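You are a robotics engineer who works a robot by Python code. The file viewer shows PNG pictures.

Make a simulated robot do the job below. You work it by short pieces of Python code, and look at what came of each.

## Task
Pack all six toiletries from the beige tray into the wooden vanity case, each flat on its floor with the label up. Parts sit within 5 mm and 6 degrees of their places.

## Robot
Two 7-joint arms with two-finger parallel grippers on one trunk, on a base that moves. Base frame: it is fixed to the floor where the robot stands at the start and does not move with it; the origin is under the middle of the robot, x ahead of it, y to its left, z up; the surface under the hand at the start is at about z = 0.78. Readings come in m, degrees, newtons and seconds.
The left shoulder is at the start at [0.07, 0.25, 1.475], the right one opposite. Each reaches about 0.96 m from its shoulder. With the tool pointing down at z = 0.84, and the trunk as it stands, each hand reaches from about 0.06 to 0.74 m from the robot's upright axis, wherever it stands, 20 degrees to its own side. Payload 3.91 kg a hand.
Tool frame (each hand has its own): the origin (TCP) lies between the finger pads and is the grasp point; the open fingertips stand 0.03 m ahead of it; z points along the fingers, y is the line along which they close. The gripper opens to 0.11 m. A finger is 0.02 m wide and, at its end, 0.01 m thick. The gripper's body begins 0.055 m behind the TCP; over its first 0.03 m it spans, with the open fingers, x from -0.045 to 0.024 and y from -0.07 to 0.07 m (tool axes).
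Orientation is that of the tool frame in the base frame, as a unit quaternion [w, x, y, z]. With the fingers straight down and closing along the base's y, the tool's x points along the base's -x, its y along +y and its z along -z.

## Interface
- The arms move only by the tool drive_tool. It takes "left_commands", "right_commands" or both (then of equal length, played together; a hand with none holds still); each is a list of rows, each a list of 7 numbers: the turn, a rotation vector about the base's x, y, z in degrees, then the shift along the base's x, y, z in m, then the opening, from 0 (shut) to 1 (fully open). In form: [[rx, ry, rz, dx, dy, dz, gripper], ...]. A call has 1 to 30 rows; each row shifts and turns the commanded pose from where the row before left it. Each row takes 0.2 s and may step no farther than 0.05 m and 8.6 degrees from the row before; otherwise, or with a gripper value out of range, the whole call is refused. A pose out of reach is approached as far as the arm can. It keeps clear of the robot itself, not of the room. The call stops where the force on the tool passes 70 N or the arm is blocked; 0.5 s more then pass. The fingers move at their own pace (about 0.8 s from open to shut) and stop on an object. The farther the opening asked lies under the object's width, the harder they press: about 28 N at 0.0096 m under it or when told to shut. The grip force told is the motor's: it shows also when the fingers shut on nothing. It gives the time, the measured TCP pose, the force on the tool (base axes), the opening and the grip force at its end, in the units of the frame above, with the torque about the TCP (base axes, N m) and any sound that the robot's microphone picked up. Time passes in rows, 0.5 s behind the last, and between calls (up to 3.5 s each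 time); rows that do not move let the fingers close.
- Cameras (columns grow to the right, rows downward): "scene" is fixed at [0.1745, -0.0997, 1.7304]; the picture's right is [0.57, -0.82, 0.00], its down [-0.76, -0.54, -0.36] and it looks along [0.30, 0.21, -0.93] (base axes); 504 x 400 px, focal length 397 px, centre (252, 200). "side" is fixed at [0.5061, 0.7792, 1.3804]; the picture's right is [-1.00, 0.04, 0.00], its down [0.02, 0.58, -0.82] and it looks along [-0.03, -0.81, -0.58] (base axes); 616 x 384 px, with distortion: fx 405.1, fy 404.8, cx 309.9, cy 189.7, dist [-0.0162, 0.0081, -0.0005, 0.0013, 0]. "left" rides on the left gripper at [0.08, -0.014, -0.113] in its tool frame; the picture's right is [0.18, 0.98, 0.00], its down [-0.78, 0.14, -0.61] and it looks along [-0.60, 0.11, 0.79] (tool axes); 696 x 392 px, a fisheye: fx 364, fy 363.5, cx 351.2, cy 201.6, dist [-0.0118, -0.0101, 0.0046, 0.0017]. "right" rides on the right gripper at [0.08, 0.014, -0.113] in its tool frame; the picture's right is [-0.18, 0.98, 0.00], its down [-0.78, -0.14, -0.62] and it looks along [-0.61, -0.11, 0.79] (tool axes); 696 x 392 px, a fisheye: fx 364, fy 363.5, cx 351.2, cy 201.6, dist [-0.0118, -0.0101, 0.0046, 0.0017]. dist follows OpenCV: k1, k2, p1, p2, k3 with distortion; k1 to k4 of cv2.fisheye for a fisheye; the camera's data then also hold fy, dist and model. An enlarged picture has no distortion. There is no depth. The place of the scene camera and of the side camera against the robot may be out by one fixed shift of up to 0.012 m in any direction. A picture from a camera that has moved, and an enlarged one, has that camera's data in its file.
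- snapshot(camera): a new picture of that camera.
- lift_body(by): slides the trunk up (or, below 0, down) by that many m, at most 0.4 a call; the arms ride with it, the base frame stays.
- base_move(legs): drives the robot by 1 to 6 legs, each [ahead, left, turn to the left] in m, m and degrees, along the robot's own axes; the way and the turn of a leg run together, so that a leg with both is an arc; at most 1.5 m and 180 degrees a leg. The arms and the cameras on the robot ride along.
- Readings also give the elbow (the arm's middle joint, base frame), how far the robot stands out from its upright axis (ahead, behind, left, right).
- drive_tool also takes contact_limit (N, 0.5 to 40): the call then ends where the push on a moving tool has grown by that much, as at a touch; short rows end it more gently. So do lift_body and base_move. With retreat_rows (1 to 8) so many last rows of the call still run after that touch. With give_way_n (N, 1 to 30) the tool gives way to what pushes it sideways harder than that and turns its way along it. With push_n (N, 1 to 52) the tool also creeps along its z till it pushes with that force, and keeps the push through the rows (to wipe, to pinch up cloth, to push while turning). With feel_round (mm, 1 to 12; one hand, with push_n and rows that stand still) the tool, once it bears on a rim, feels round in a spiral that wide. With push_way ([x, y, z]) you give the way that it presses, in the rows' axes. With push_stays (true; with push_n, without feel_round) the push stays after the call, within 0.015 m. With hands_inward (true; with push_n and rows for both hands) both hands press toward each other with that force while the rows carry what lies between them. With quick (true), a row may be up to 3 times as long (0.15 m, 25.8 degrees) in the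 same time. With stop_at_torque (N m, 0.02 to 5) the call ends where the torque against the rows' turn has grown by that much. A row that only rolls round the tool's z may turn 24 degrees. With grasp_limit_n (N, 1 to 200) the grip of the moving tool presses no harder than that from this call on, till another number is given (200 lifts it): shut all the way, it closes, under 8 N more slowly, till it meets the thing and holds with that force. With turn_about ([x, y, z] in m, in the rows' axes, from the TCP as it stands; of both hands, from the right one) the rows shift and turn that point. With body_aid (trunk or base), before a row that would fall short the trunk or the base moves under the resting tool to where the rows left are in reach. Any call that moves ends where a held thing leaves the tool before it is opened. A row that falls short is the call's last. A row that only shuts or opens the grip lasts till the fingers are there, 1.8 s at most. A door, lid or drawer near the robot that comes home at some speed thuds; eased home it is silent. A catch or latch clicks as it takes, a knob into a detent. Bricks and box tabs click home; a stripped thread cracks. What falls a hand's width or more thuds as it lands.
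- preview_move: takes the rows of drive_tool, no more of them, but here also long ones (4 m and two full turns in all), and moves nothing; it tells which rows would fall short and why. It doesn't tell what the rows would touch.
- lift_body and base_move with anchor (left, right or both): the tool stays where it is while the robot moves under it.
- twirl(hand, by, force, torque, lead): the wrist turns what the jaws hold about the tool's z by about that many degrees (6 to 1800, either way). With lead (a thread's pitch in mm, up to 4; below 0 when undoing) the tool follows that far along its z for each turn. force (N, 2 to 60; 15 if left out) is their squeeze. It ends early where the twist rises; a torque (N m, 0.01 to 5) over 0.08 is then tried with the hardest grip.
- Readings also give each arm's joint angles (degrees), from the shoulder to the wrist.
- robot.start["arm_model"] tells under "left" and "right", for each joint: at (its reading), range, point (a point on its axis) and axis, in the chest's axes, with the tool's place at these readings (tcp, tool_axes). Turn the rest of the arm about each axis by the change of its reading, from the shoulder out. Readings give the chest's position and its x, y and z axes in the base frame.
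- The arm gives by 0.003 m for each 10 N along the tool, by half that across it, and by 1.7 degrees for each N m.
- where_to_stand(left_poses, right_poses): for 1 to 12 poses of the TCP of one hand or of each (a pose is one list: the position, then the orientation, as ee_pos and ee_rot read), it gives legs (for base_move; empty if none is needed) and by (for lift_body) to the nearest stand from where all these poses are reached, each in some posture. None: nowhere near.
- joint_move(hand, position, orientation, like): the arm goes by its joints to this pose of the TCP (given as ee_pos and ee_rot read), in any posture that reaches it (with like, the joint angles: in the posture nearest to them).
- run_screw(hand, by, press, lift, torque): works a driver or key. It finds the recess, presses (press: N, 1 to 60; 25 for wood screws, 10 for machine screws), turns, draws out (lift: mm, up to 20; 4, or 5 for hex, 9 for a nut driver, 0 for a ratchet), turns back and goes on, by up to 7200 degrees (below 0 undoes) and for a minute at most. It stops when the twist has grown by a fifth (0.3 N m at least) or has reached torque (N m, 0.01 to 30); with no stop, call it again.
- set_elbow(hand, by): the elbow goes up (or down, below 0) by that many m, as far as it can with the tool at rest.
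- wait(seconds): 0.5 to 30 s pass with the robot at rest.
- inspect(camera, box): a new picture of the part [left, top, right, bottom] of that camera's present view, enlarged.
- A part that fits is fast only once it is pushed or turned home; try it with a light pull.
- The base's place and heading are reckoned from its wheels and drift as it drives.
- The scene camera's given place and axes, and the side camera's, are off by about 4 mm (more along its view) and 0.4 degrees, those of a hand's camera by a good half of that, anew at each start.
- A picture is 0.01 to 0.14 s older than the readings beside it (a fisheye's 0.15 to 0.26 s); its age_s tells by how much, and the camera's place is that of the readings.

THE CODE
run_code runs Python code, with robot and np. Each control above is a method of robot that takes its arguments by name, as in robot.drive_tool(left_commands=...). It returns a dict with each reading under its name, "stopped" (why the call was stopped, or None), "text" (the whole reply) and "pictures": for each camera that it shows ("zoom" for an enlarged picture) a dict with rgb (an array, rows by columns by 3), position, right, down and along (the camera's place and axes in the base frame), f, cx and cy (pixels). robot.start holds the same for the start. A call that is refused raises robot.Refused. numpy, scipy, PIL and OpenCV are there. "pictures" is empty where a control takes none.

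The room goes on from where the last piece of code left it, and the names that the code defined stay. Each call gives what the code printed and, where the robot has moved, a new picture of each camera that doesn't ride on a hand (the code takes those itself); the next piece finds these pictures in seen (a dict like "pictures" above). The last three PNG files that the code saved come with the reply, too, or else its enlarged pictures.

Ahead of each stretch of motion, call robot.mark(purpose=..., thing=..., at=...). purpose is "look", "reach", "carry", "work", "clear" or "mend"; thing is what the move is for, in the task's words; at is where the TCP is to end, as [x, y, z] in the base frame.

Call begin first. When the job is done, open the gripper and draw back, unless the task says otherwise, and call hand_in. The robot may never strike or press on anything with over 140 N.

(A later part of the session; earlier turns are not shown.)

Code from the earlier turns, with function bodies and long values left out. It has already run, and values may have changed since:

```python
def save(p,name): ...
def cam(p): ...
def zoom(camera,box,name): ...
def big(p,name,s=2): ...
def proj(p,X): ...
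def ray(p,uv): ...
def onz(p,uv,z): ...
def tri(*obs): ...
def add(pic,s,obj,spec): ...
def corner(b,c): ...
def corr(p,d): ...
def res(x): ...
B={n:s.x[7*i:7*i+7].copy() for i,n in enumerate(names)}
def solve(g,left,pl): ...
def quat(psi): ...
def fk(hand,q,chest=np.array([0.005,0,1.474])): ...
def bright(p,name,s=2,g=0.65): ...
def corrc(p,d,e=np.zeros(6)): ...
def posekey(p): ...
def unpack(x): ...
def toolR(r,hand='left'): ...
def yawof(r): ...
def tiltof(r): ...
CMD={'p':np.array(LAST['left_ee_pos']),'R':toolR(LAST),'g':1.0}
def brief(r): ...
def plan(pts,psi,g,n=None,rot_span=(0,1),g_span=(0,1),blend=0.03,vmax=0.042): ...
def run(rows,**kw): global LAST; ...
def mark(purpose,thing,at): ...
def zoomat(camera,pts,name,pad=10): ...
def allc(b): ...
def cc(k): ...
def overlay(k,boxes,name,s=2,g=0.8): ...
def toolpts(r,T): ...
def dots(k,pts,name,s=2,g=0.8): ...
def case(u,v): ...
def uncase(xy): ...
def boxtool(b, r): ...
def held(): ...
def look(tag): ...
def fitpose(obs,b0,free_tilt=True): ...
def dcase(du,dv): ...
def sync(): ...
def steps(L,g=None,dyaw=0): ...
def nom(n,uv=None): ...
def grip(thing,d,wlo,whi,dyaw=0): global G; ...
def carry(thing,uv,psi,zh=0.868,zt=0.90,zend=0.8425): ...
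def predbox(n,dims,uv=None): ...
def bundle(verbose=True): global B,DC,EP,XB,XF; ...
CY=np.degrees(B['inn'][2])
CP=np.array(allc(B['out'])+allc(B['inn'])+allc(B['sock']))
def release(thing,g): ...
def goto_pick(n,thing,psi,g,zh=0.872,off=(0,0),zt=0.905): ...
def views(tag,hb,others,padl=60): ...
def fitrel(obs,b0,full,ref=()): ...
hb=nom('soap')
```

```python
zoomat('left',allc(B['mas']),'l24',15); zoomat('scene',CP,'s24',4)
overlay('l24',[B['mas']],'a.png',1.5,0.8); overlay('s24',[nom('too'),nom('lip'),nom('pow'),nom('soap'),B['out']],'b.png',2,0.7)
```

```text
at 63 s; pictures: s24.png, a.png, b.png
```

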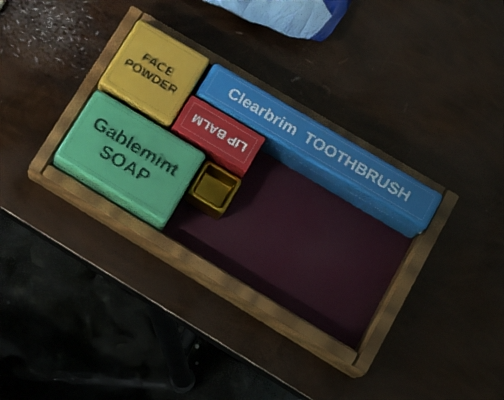

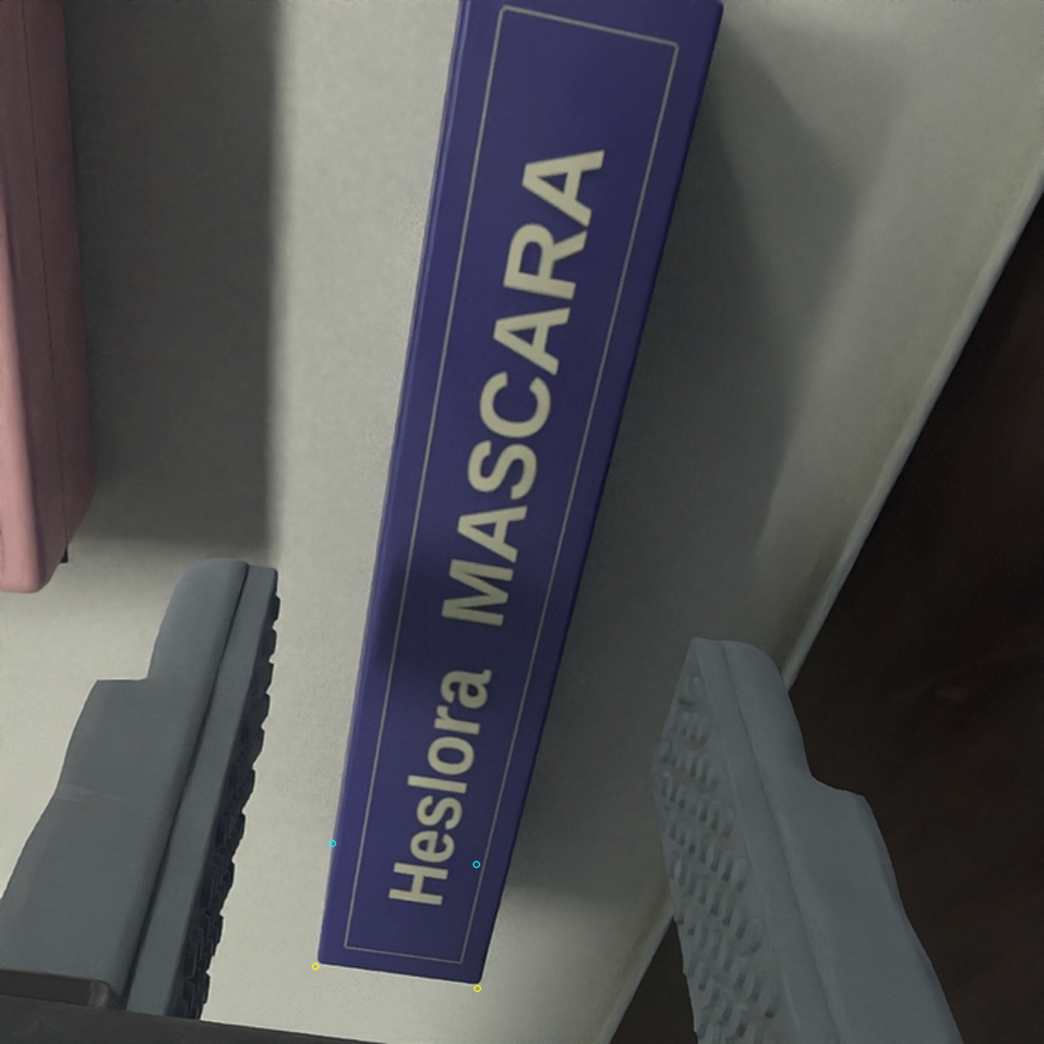

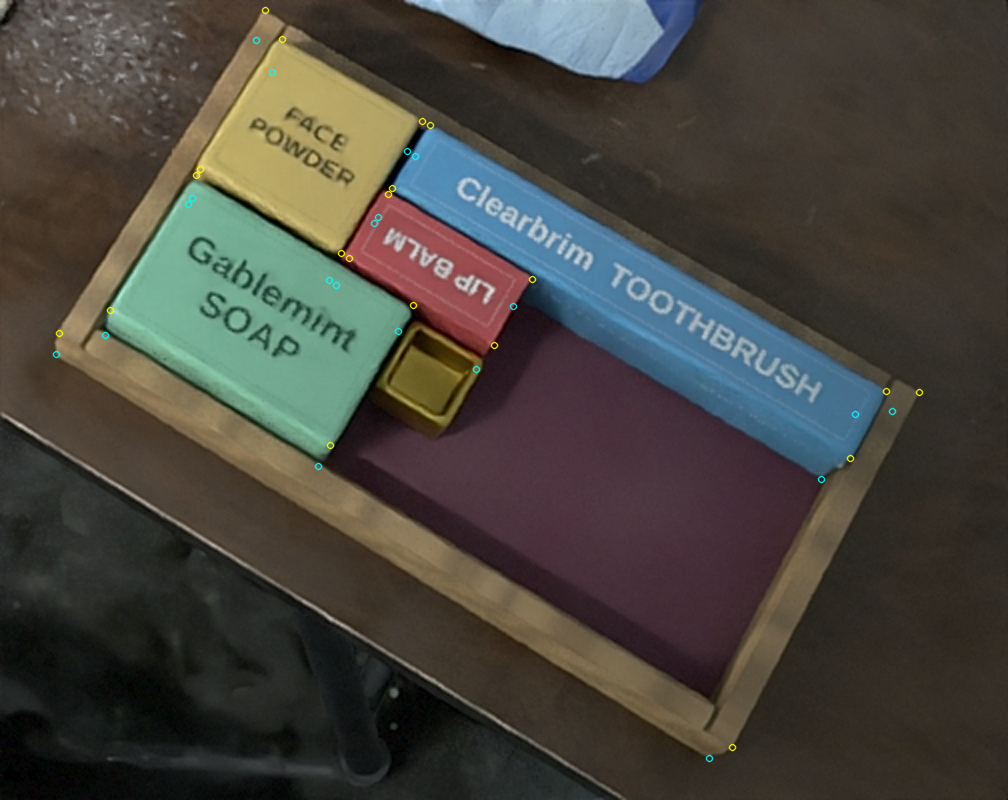

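```python
grip('mascara',[0,0,-0.0365],0.021,0.028)
carry('mascara',(-40.5,-41.5),CY-90,zh=0.881,zt=0.905)
```

```text
t 65.4 pos [0.5923 0.2782 0.8362] yaw -80.18 tilt [0. 0.] F [-0.2, -0.6, 0.4] T [0.02, 0.0, -0.01] w 0.0256 gf 17.2 stopped None
  cmd [0.5929 0.2781 0.8355] q [34.8, 27.4, -58.8, 59.8, 47.9, -67.1, -52.6] right elbow [-0.1984, -0.2692, 1.1798]
   ["left joints allow a turn about the tool's z of: [130.0, -260.0]"]
t 70.1 pos [ 0.421  -0.1616  0.8811] yaw -87.08 tilt [ 0.25 -0.24] F [0.0, 0.0, -0.3] T [0.0, -0.03, 0.0] w 0.0255 gf 17.4 stopped None
  cmd [ 0.4219 -0.1613  0.881 ] q [30.9, -7.9, -74.8, 64.7, 27.7, -81.6, -18.4] right elbow [-0.1968, -0.2693, 1.1789]
   ["left joints allow a turn about the tool's z of: [170.0, -30.0]"]
at 70 s; pictures: scene, side
```

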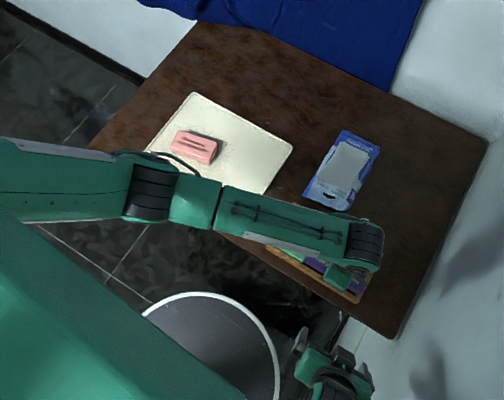

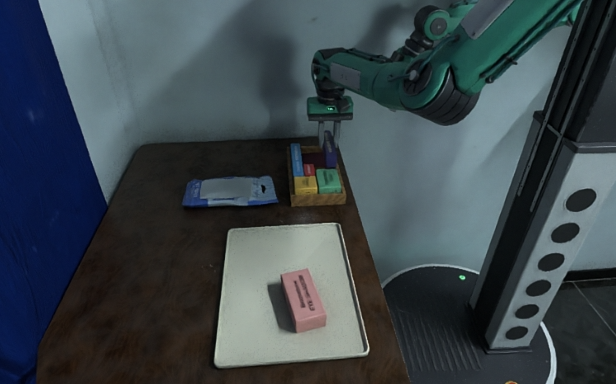

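```python
hb=predbox('mas',[0.026,0.138]); print(uncase(hb))
views('25',hb,[B['out'],B['inn'],B['sock']],50)
```

```text
[-41.3758 -41.7903]
at 70 s; pictures: s_o.png, d_o.png, l_o.png
```

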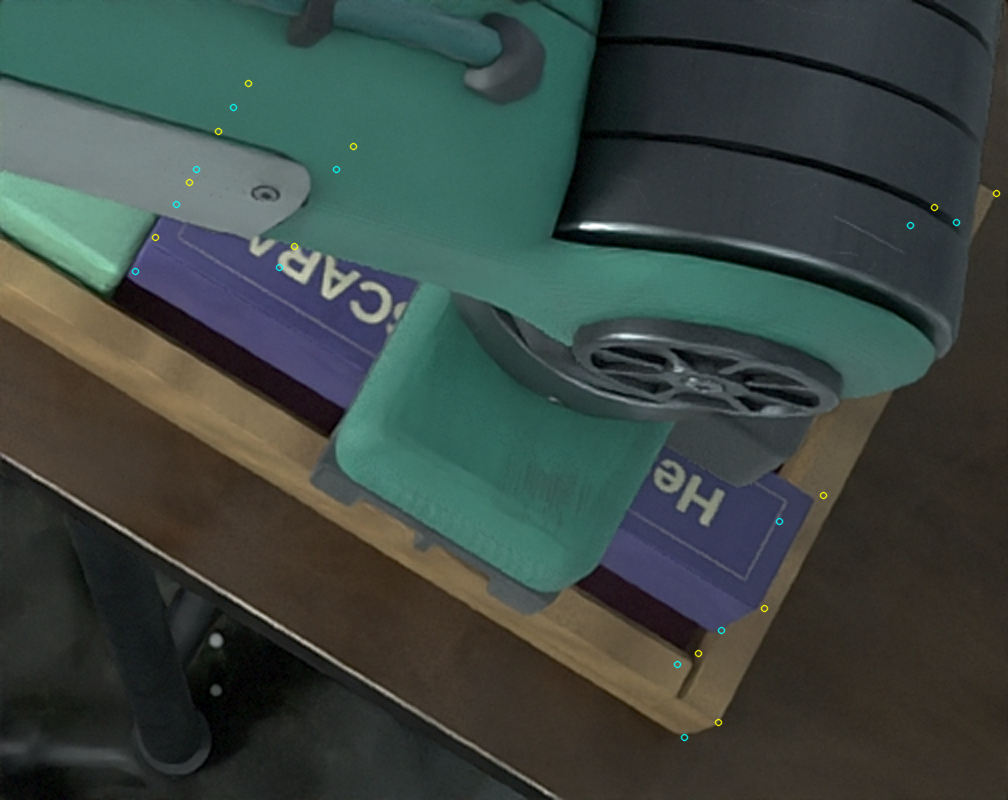

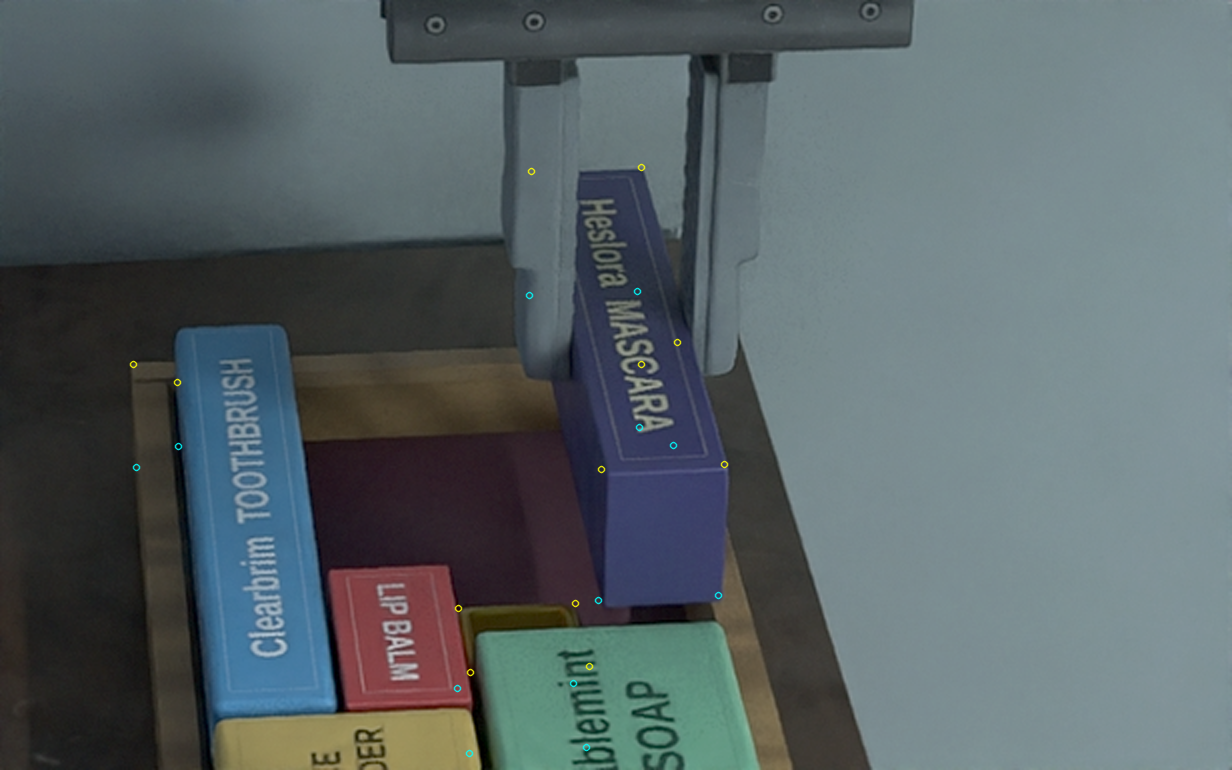

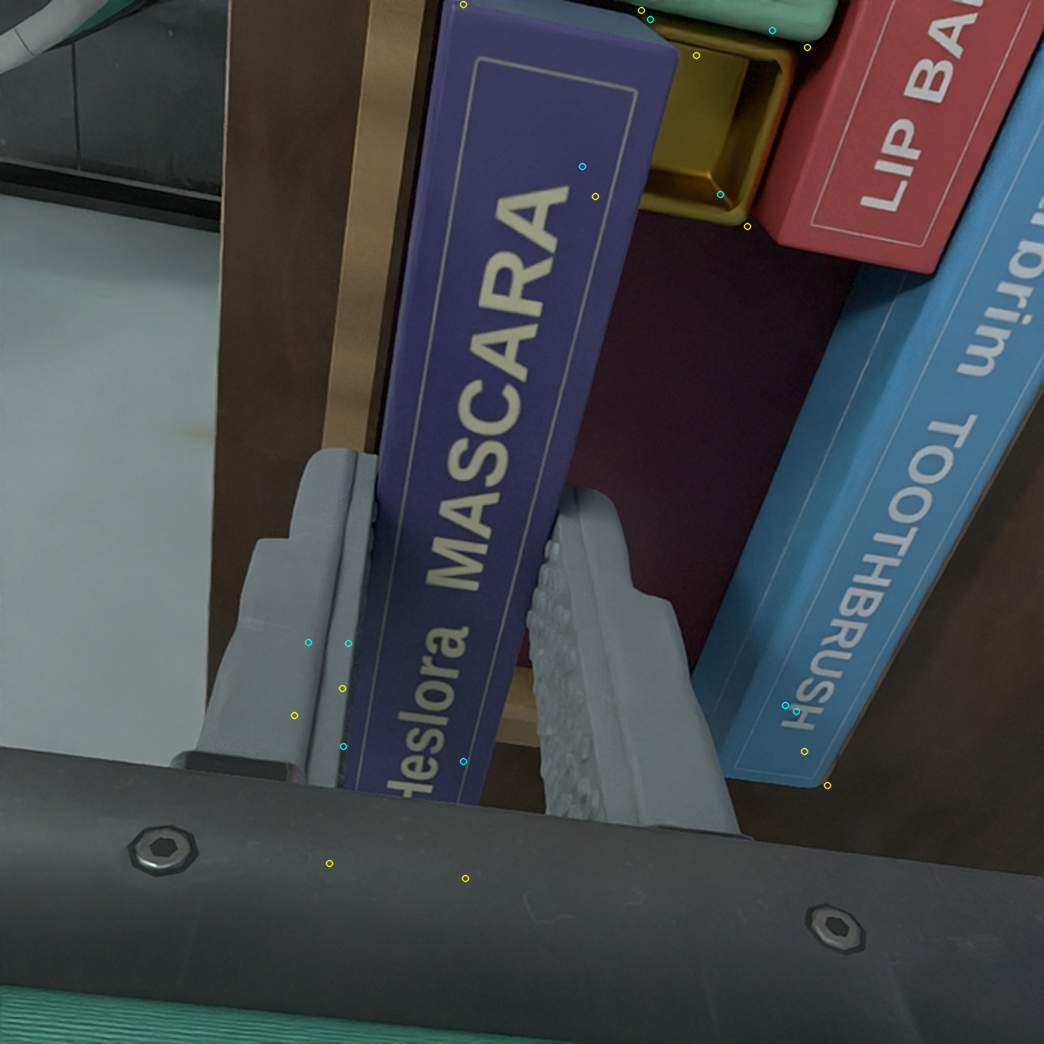

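```python
ob=[('d25',2,{'++b':(604,607),'-+b':(722,601),'++t':(607,474),'-+t':(727,469),'--t':(643,169)}),('s25',2,{'-+b':(128,276),'--b':(713,630),'+-t':(814,497),'--t':(756,610)}),
 ('l25',1.5,{'++t':(679,48),'-+t':(445,0)})]
rf=[('l25',1.5,'sock',{'+-t':(744,228),'++t':(803,50)})]
hb2=fitrel(ob,hb,(0.026,0.138),ref=rf)
overlay('r25',[hb2,B['out']],'a.png',1.5,0.7)
```

```text
uv [-42.34 -41.11] over floor 36.9 yaw-case 0.25 tilt [ 0.07 -0.01] rms 0.63 sd [0.21 0.21 0.47] 0.16 cam [ 0.5  0.5 -0.2  0.   0.   0. ]
at 70 s; pictures: a.png
```

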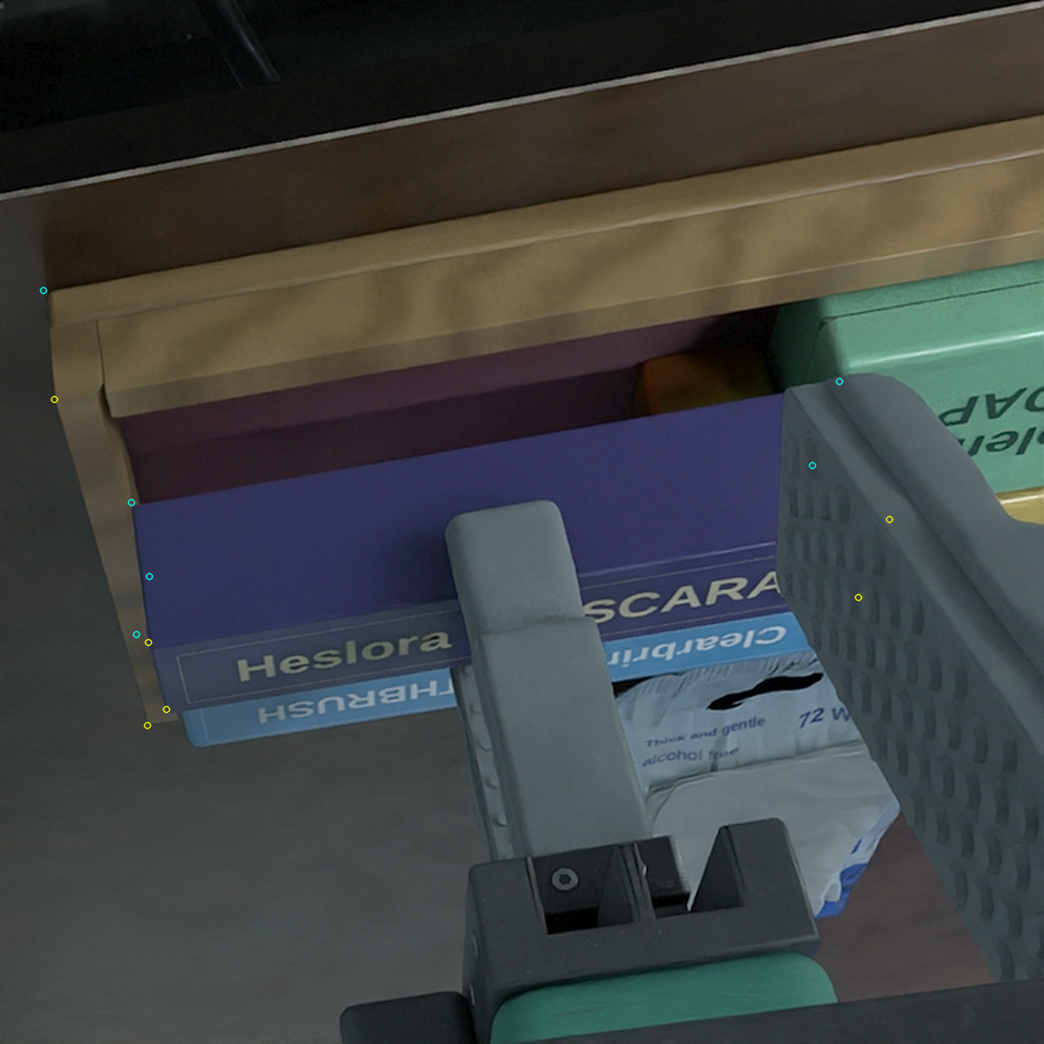

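```python
mark('carry','mascara',CMD['p']+[0,0,-0.037])
r=run(steps([(0.4,-0.3,-2.5),(0,0,-4.0)]+[(0,0,-4.7)]*4+[(-0.3,0,-4.7),(-0.3,0,-4.0),(0,0,-1.8),(0,0,-1.5),(0,0,-1.0)],dyaw=-0.25),contact_limit=4)
```

```text
t 73.1 pos [ 0.4219 -0.1623  0.8449] yaw -87.49 tilt [0.16 0.  ] F [-0.1, -0.1, -0.4] T [0.05, 0.0, 0.02] w 0.0255 gf 17.2 stopped stopped in row 11 (left hand): the force on the tool changed by as much as was asked; the commanded pose now lies on the row's line, as far along as the tool got
  cmd [ 0.4217 -0.1616  0.8427] q [30.1, -10.0, -75.3, 56.8, 27.2, -76.0, -20.7] right elbow [-0.1968, -0.2693, 1.1789]
   ["left joints allow a turn about the tool's z of: [170.0, -10.0]", "stopped in row 11 (left hand): the force on the tool changed by as much as was asked; the commanded pose now lies on the row's line, as far along as the tool got"]
at 73 s; pictures: scene, side
```

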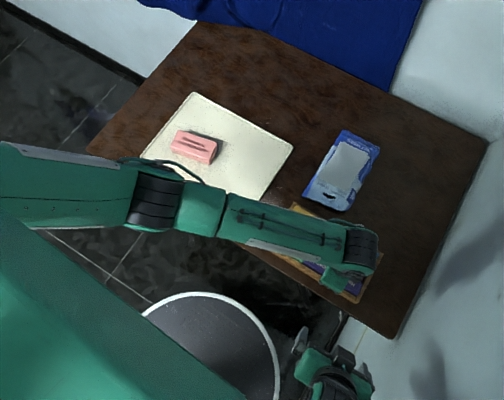

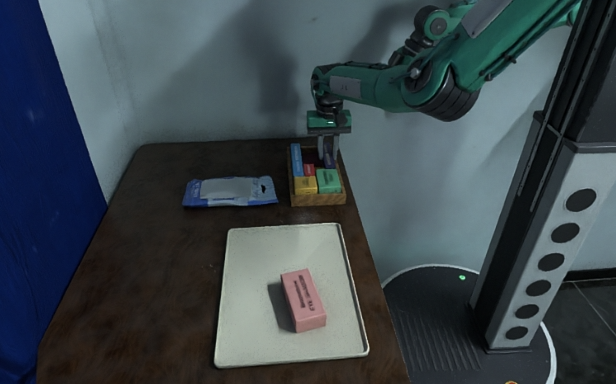

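```python
hb=nom('mas'); hb[3:5]=[0.026,0.138]; views('26',hb,[B['out'],B['inn']],50)
```

```text
at 73 s; pictures: s_o.png, d_o.png, l_o.png
```

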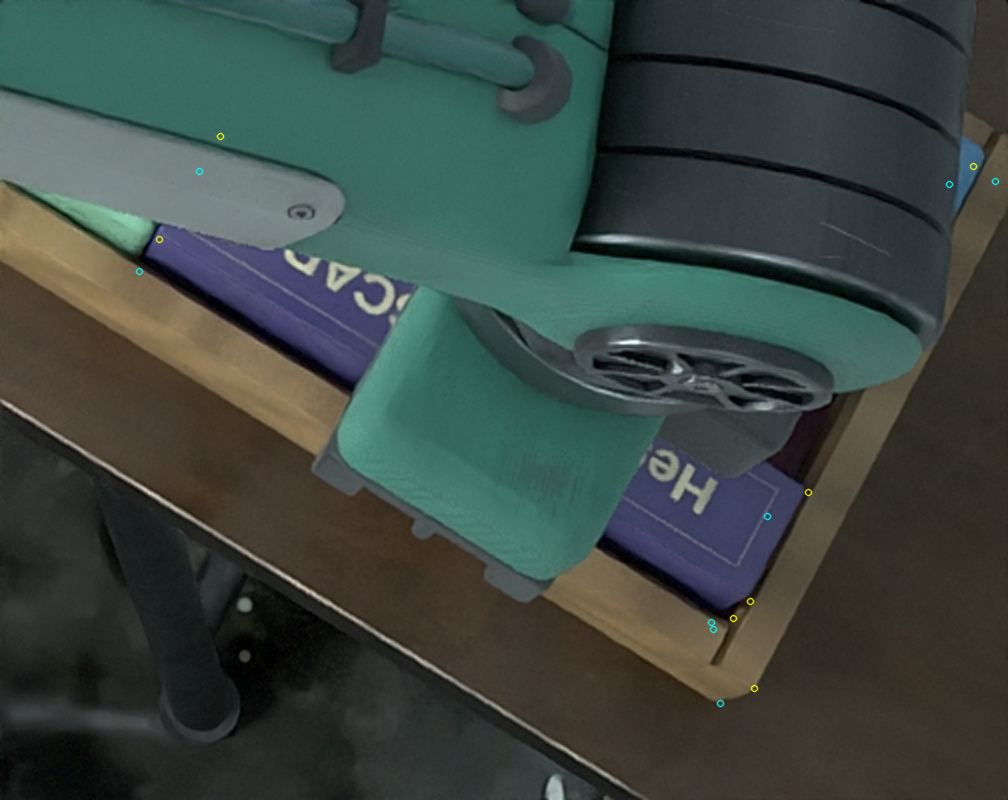

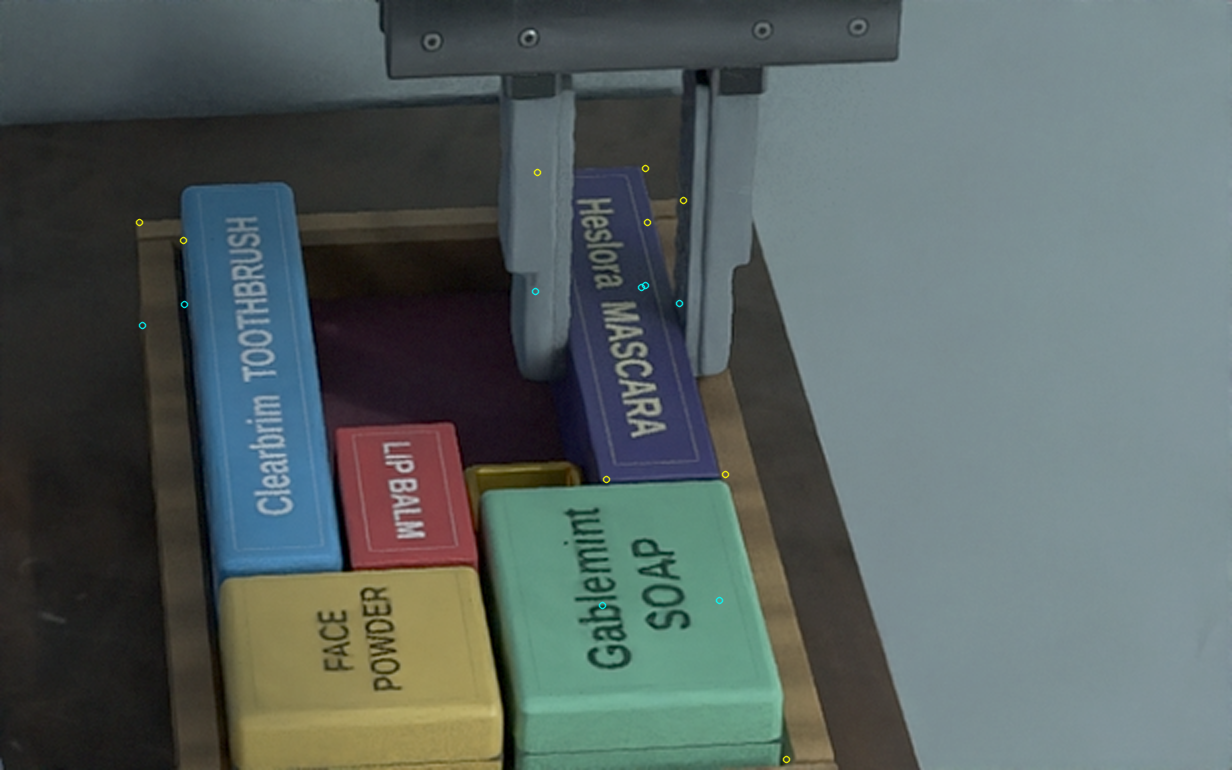

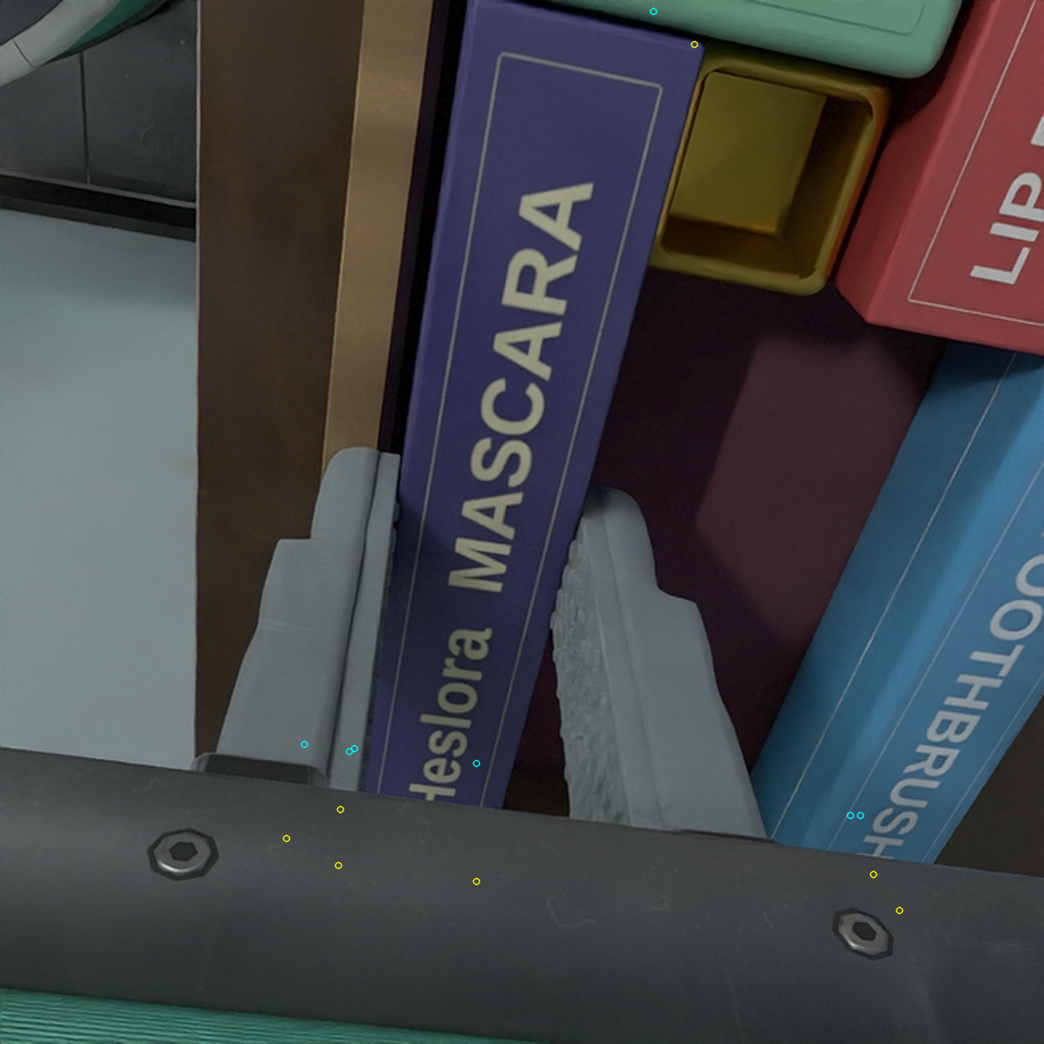

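```python
mark('carry','mascara',CMD['p']+np.r_[dcase(-1.3,0),0])
run(steps([(-1.3,0,0)]))
release('mascara',0.35)
goto_pick('eye','eye shadow',np.degrees(B['eye'][2])-90,0.67)
```

```text
t 73.4 pos [ 0.4199 -0.161   0.8438] yaw -87.57 tilt [0.16 0.  ] F [0.3, -0.1, 0.4] T [-0.03, -0.01, 0.02] w 0.0255 gf 17.4 stopped None
  cmd [ 0.4206 -0.1624  0.8449] q [30.0, -9.8, -75.3, 57.1, 27.1, -76.1, -20.6] right elbow [-0.1968, -0.2693, 1.1789]
   ["left joints allow a turn about the tool's z of: [170.0, -10.0]"]
t 74.0 pos [ 0.4197 -0.1618  0.8441] yaw -87.57 tilt [0. 0.] F [-0.2, -0.5, -0.9] T [0.0, 0.01, 0.01] w 0.0385 gf 0.1 stopped None
  cmd [ 0.4206 -0.1624  0.8449] q [30.0, -9.9, -75.3, 57.0, 27.1, -76.1, -20.6] right elbow [-0.1968, -0.2693, 1.1789]
   ["left joints allow a turn about the tool's z of: [170.0, -10.0]"]
t 78.6 pos [0.4996 0.3042 0.8716] yaw -75.46 tilt [-0.23 -0.11] F [0.4, 0.2, -1.5] T [0.01, 0.02, 0.0] w 0.0736 gf 0.2 stopped None
  cmd [0.5004 0.3036 0.872 ] q [25.8, 41.2, -57.7, 84.5, 46.6, -70.7, -38.3] right elbow [-0.1968, -0.2693, 1.1789]
   ["left joints allow a turn about the tool's z of: [150.0, -260.0]"]
at 79 s; pictures: scene, side
```

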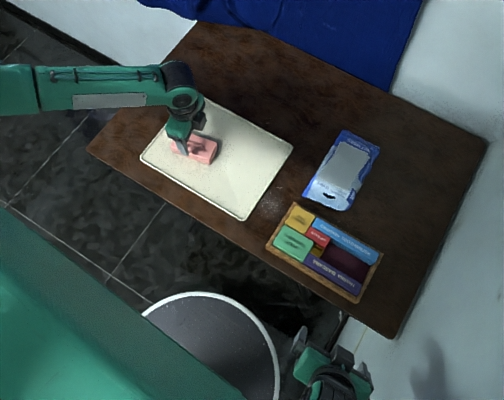

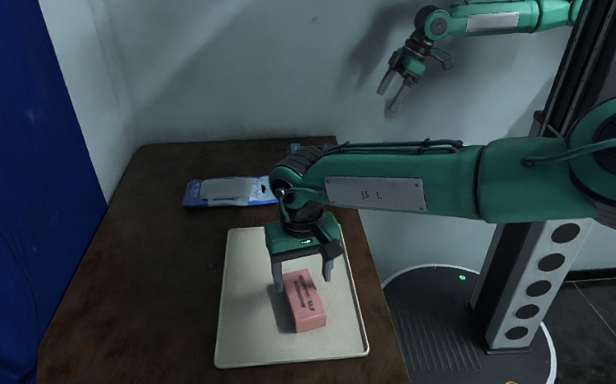

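```python
zoomat('left',allc(B['eye']),'l27',15); zoom('scene',[302,228,386,294],'s27'); zoom('side',[266,135,368,199],'d27')
ALL=[nom(n) for n in('too','lip','pow','soap','mas')]
overlay('l27',[B['eye']],'a.png',1.5,0.8); overlay('s27',ALL+[B['out']],'b.png',2,0.7); overlay('d27',ALL+[B['out']],'c.png',2,0.7)
```

```text
at 79 s; pictures: a.png, b.png, c.png
```

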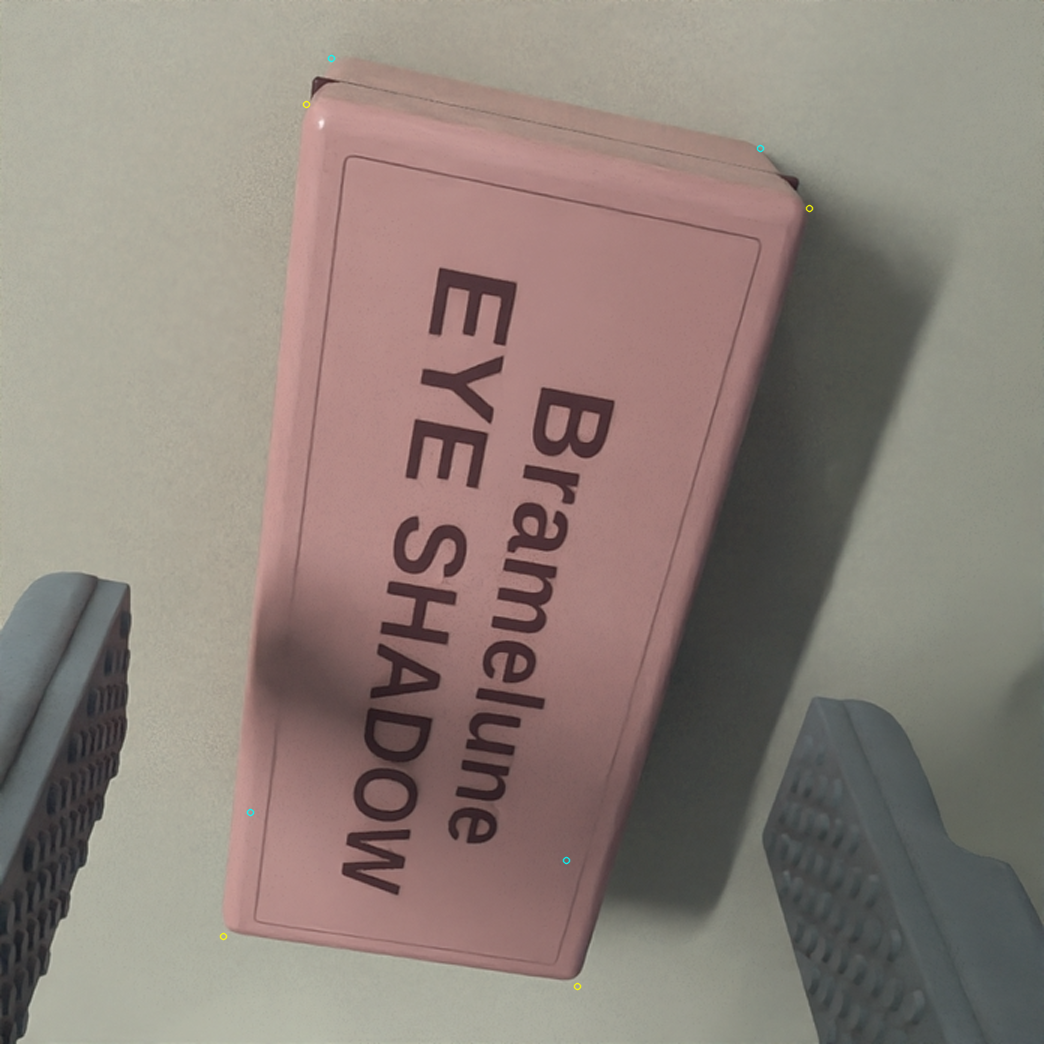

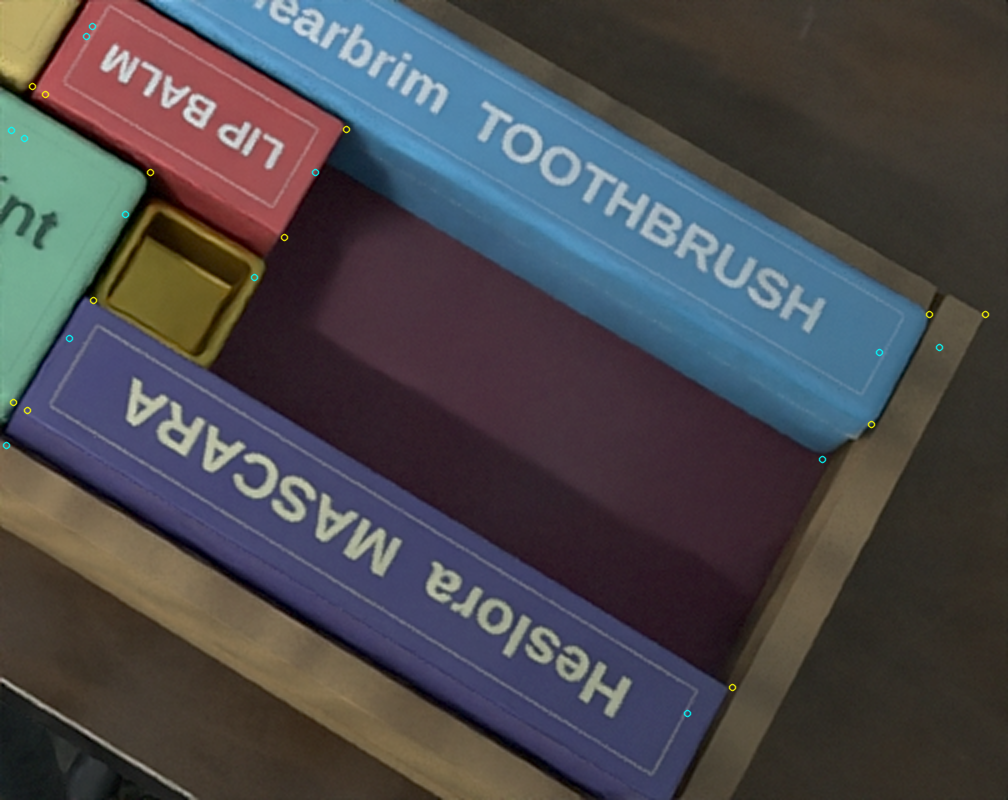

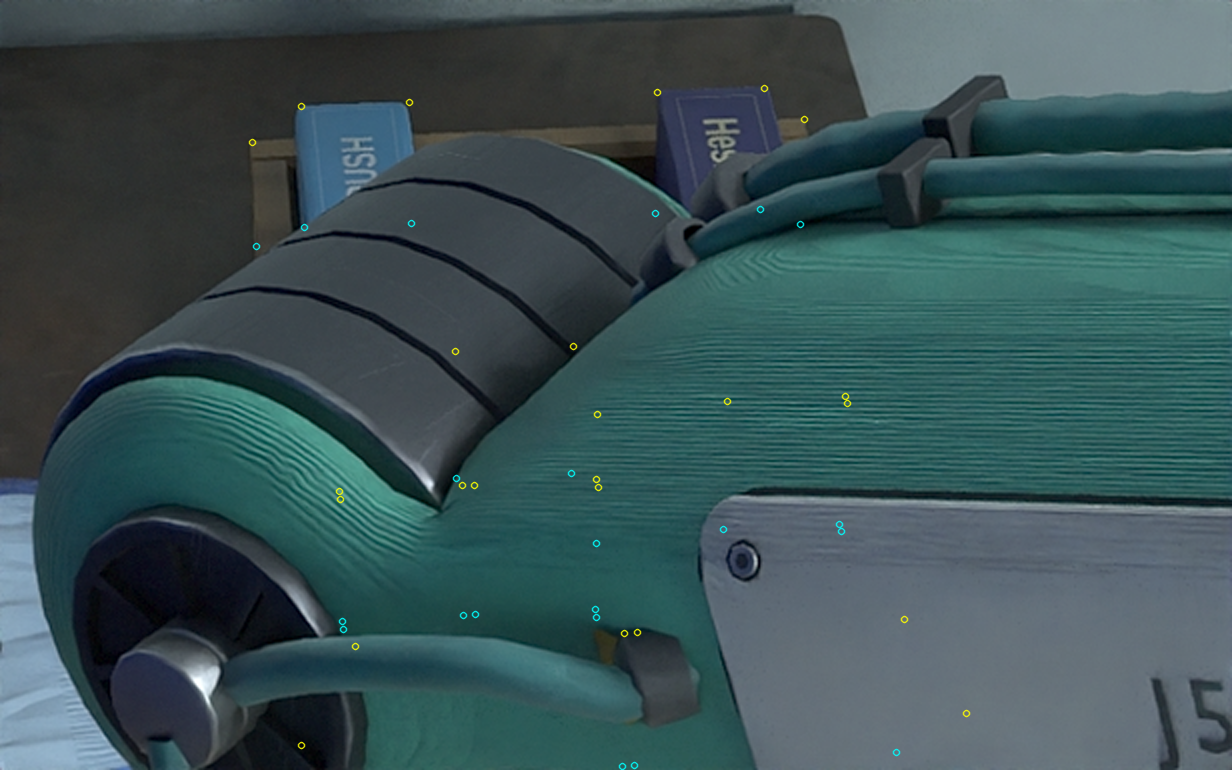

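```python
grip('eye shadow',[0,0,-0.0344],0.049,0.056)
carry('eye shadow',(1.5,-55.5),CY-90,zh=0.883,zt=0.907,zend=0.855)
```

```text
t 81.3 pos [0.4986 0.3023 0.8371] yaw -75.62 tilt [-0.16 -0.02] F [0.1, 0.2, 0.8] T [-0.02, -0.03, -0.04] w 0.0543 gf 16.5 stopped None
  cmd [0.5004 0.3036 0.8376] q [25.1, 38.3, -58.6, 78.6, 45.3, -66.9, -40.1] right elbow [-0.1968, -0.2693, 1.1789]
   ["left joints allow a turn about the tool's z of: [140.0, -260.0]"]
t 86.1 pos [ 0.4651 -0.1724  0.8818] yaw -87.25 tilt [ 0.08 -0.08] F [0.1, -0.4, -0.2] T [0.04, 0.0, 0.01] w 0.0543 gf 17.0 stopped None
  cmd [ 0.4645 -0.1733  0.883 ] q [34.5, -12.3, -72.1, 54.3, 29.6, -78.7, -23.6] right elbow [-0.1996, -0.2712, 1.1809]
   ["left joints allow a turn about the tool's z of: [160.0, -10.0]"]
at 86 s; pictures: scene, side
```

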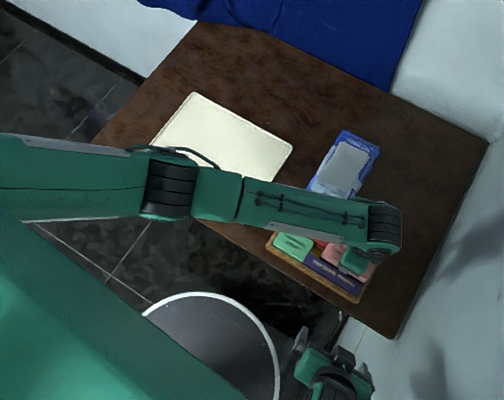

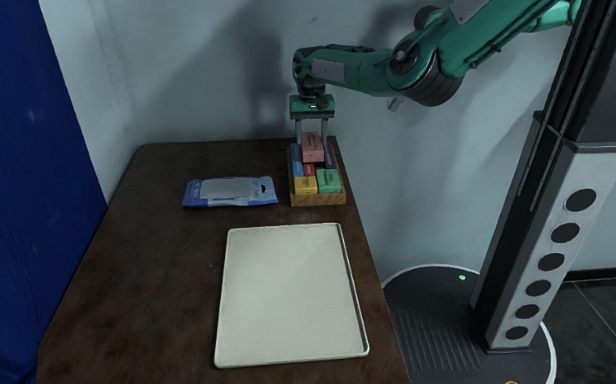

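```python
hb=predbox('eye',[0.053,0.1086]); hb[5:]-=0.002; print(uncase(hb))
views('28',hb,[B['out'],B['inn'],B['sock']],50)
```

```text
[  2.1671 -54.6539]
at 86 s; pictures: s_o.png, d_o.png, l_o.png
```

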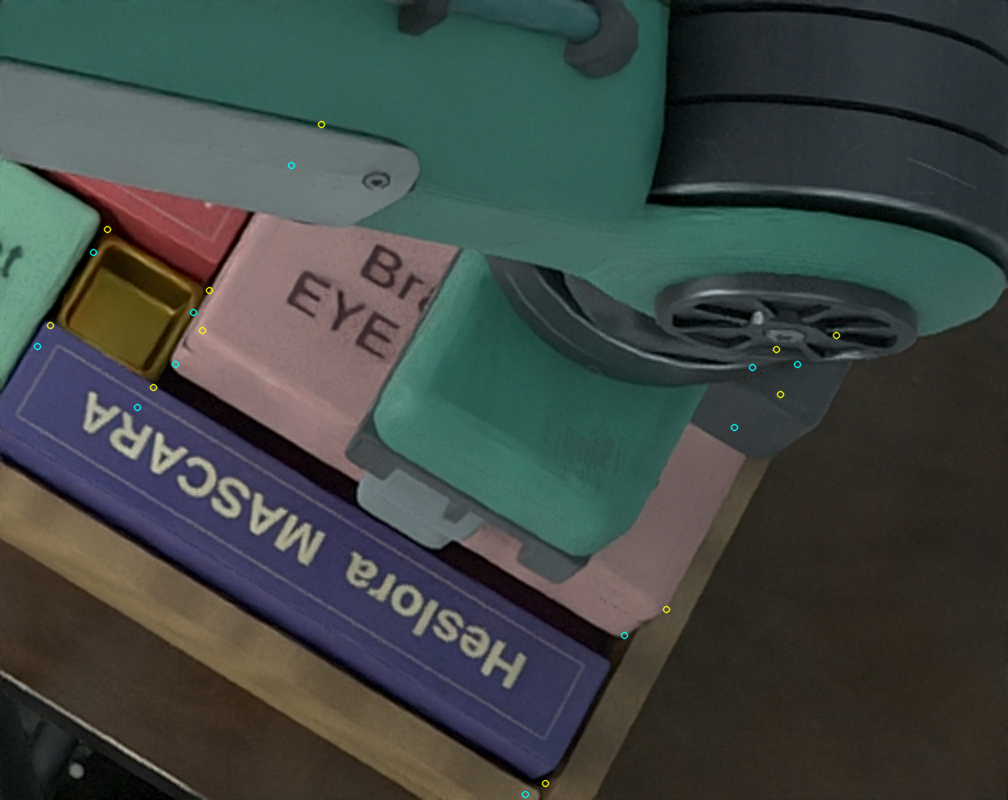

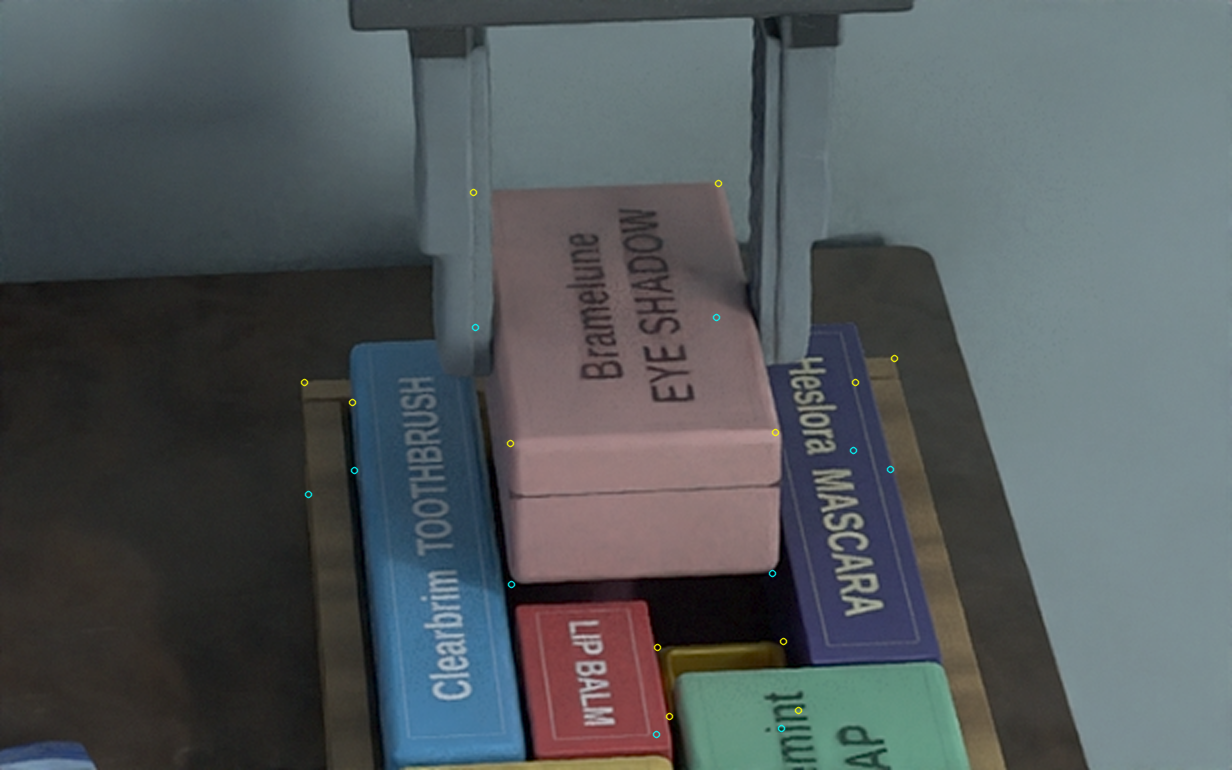

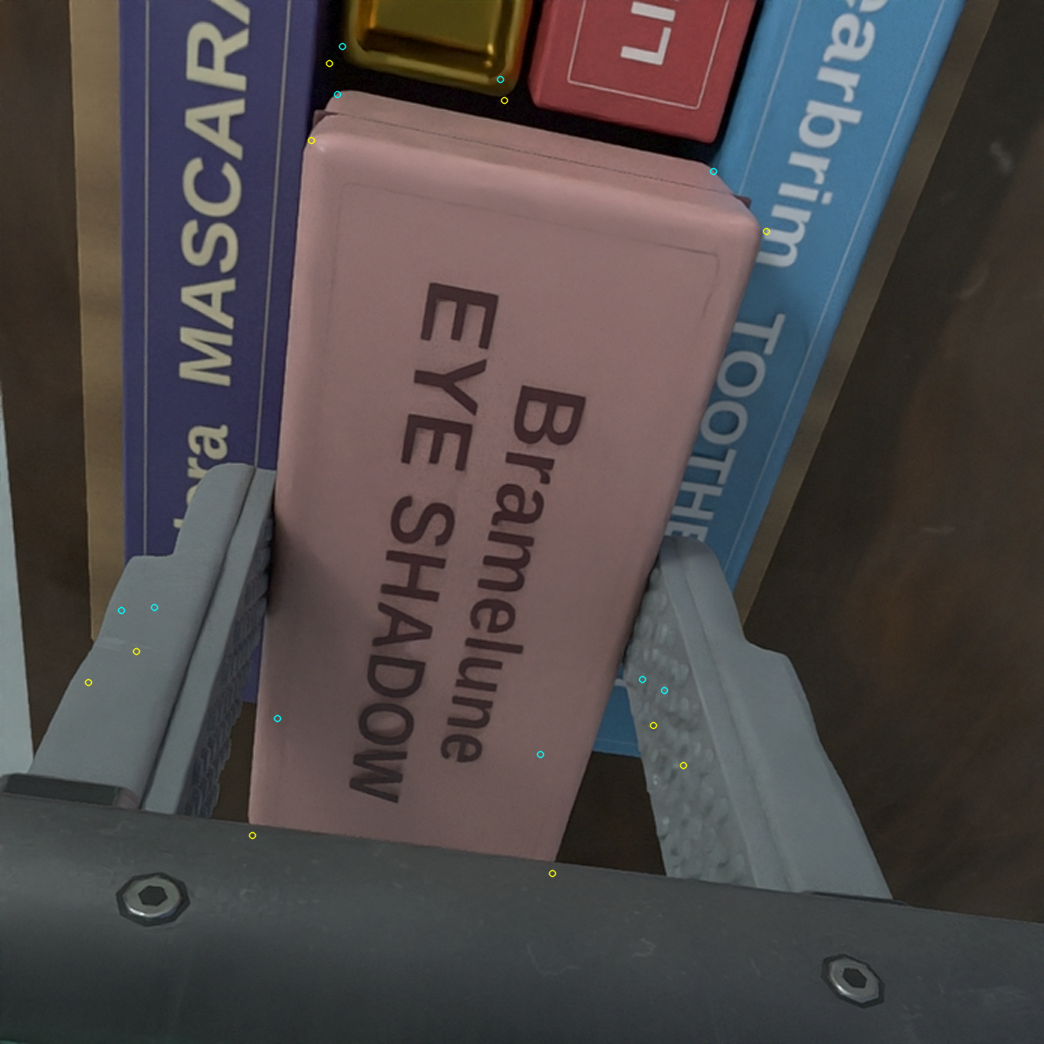

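View /workdir/runs/start0/r_o.png

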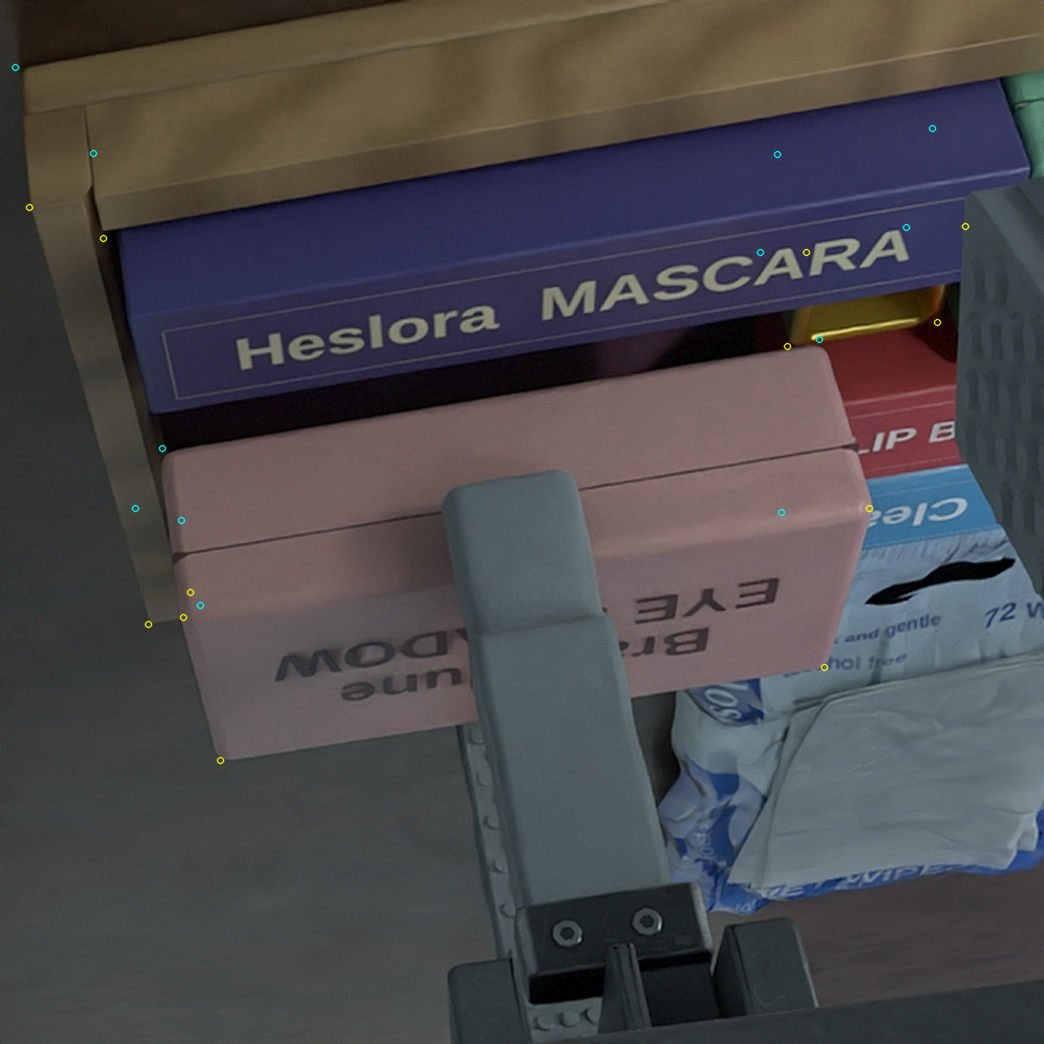

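```python
ob=[('d28',2,{'++b':(513,585),'-+b':(778,572),'++m':(509,496),'-+m':(780,483),'--t':(722,182)}),('s28',2,{'-+b':(171,366),'--b':(622,637)}),
 ('l28',1.5,{'-+m':(315,110),'++m':(751,199),'-+b':(338,88),'++b':(716,164)}),
 ('r28',1.5,{'--m':(171,555),'-+m':(858,445),'--b':(163,453),'-+b':(824,344),'+-t':(220,762),'++t':(825,668)})]
rf=[('l28',1.5,'sock',{'+-t':(515,97),'--t':(341,61)}),('r28',1.5,'out',{'--b':(21,69),'--t':(33,207),'+-t':(152,623)})]
hb2=fitrel(ob,hb,(0.0543,0.1103),ref=rf)
```

```text
uv [  1.39 -54.76] over floor 37.2 yaw-case 0.06 tilt [0.14 0.41] rms 0.99 sd [0.23 0.2  0.29] 0.2 cam [-1.1 -0.6  0.4 -0.7 -0.5 -0.1]
at 86 s; pictures: none, as the robot has not moved
```

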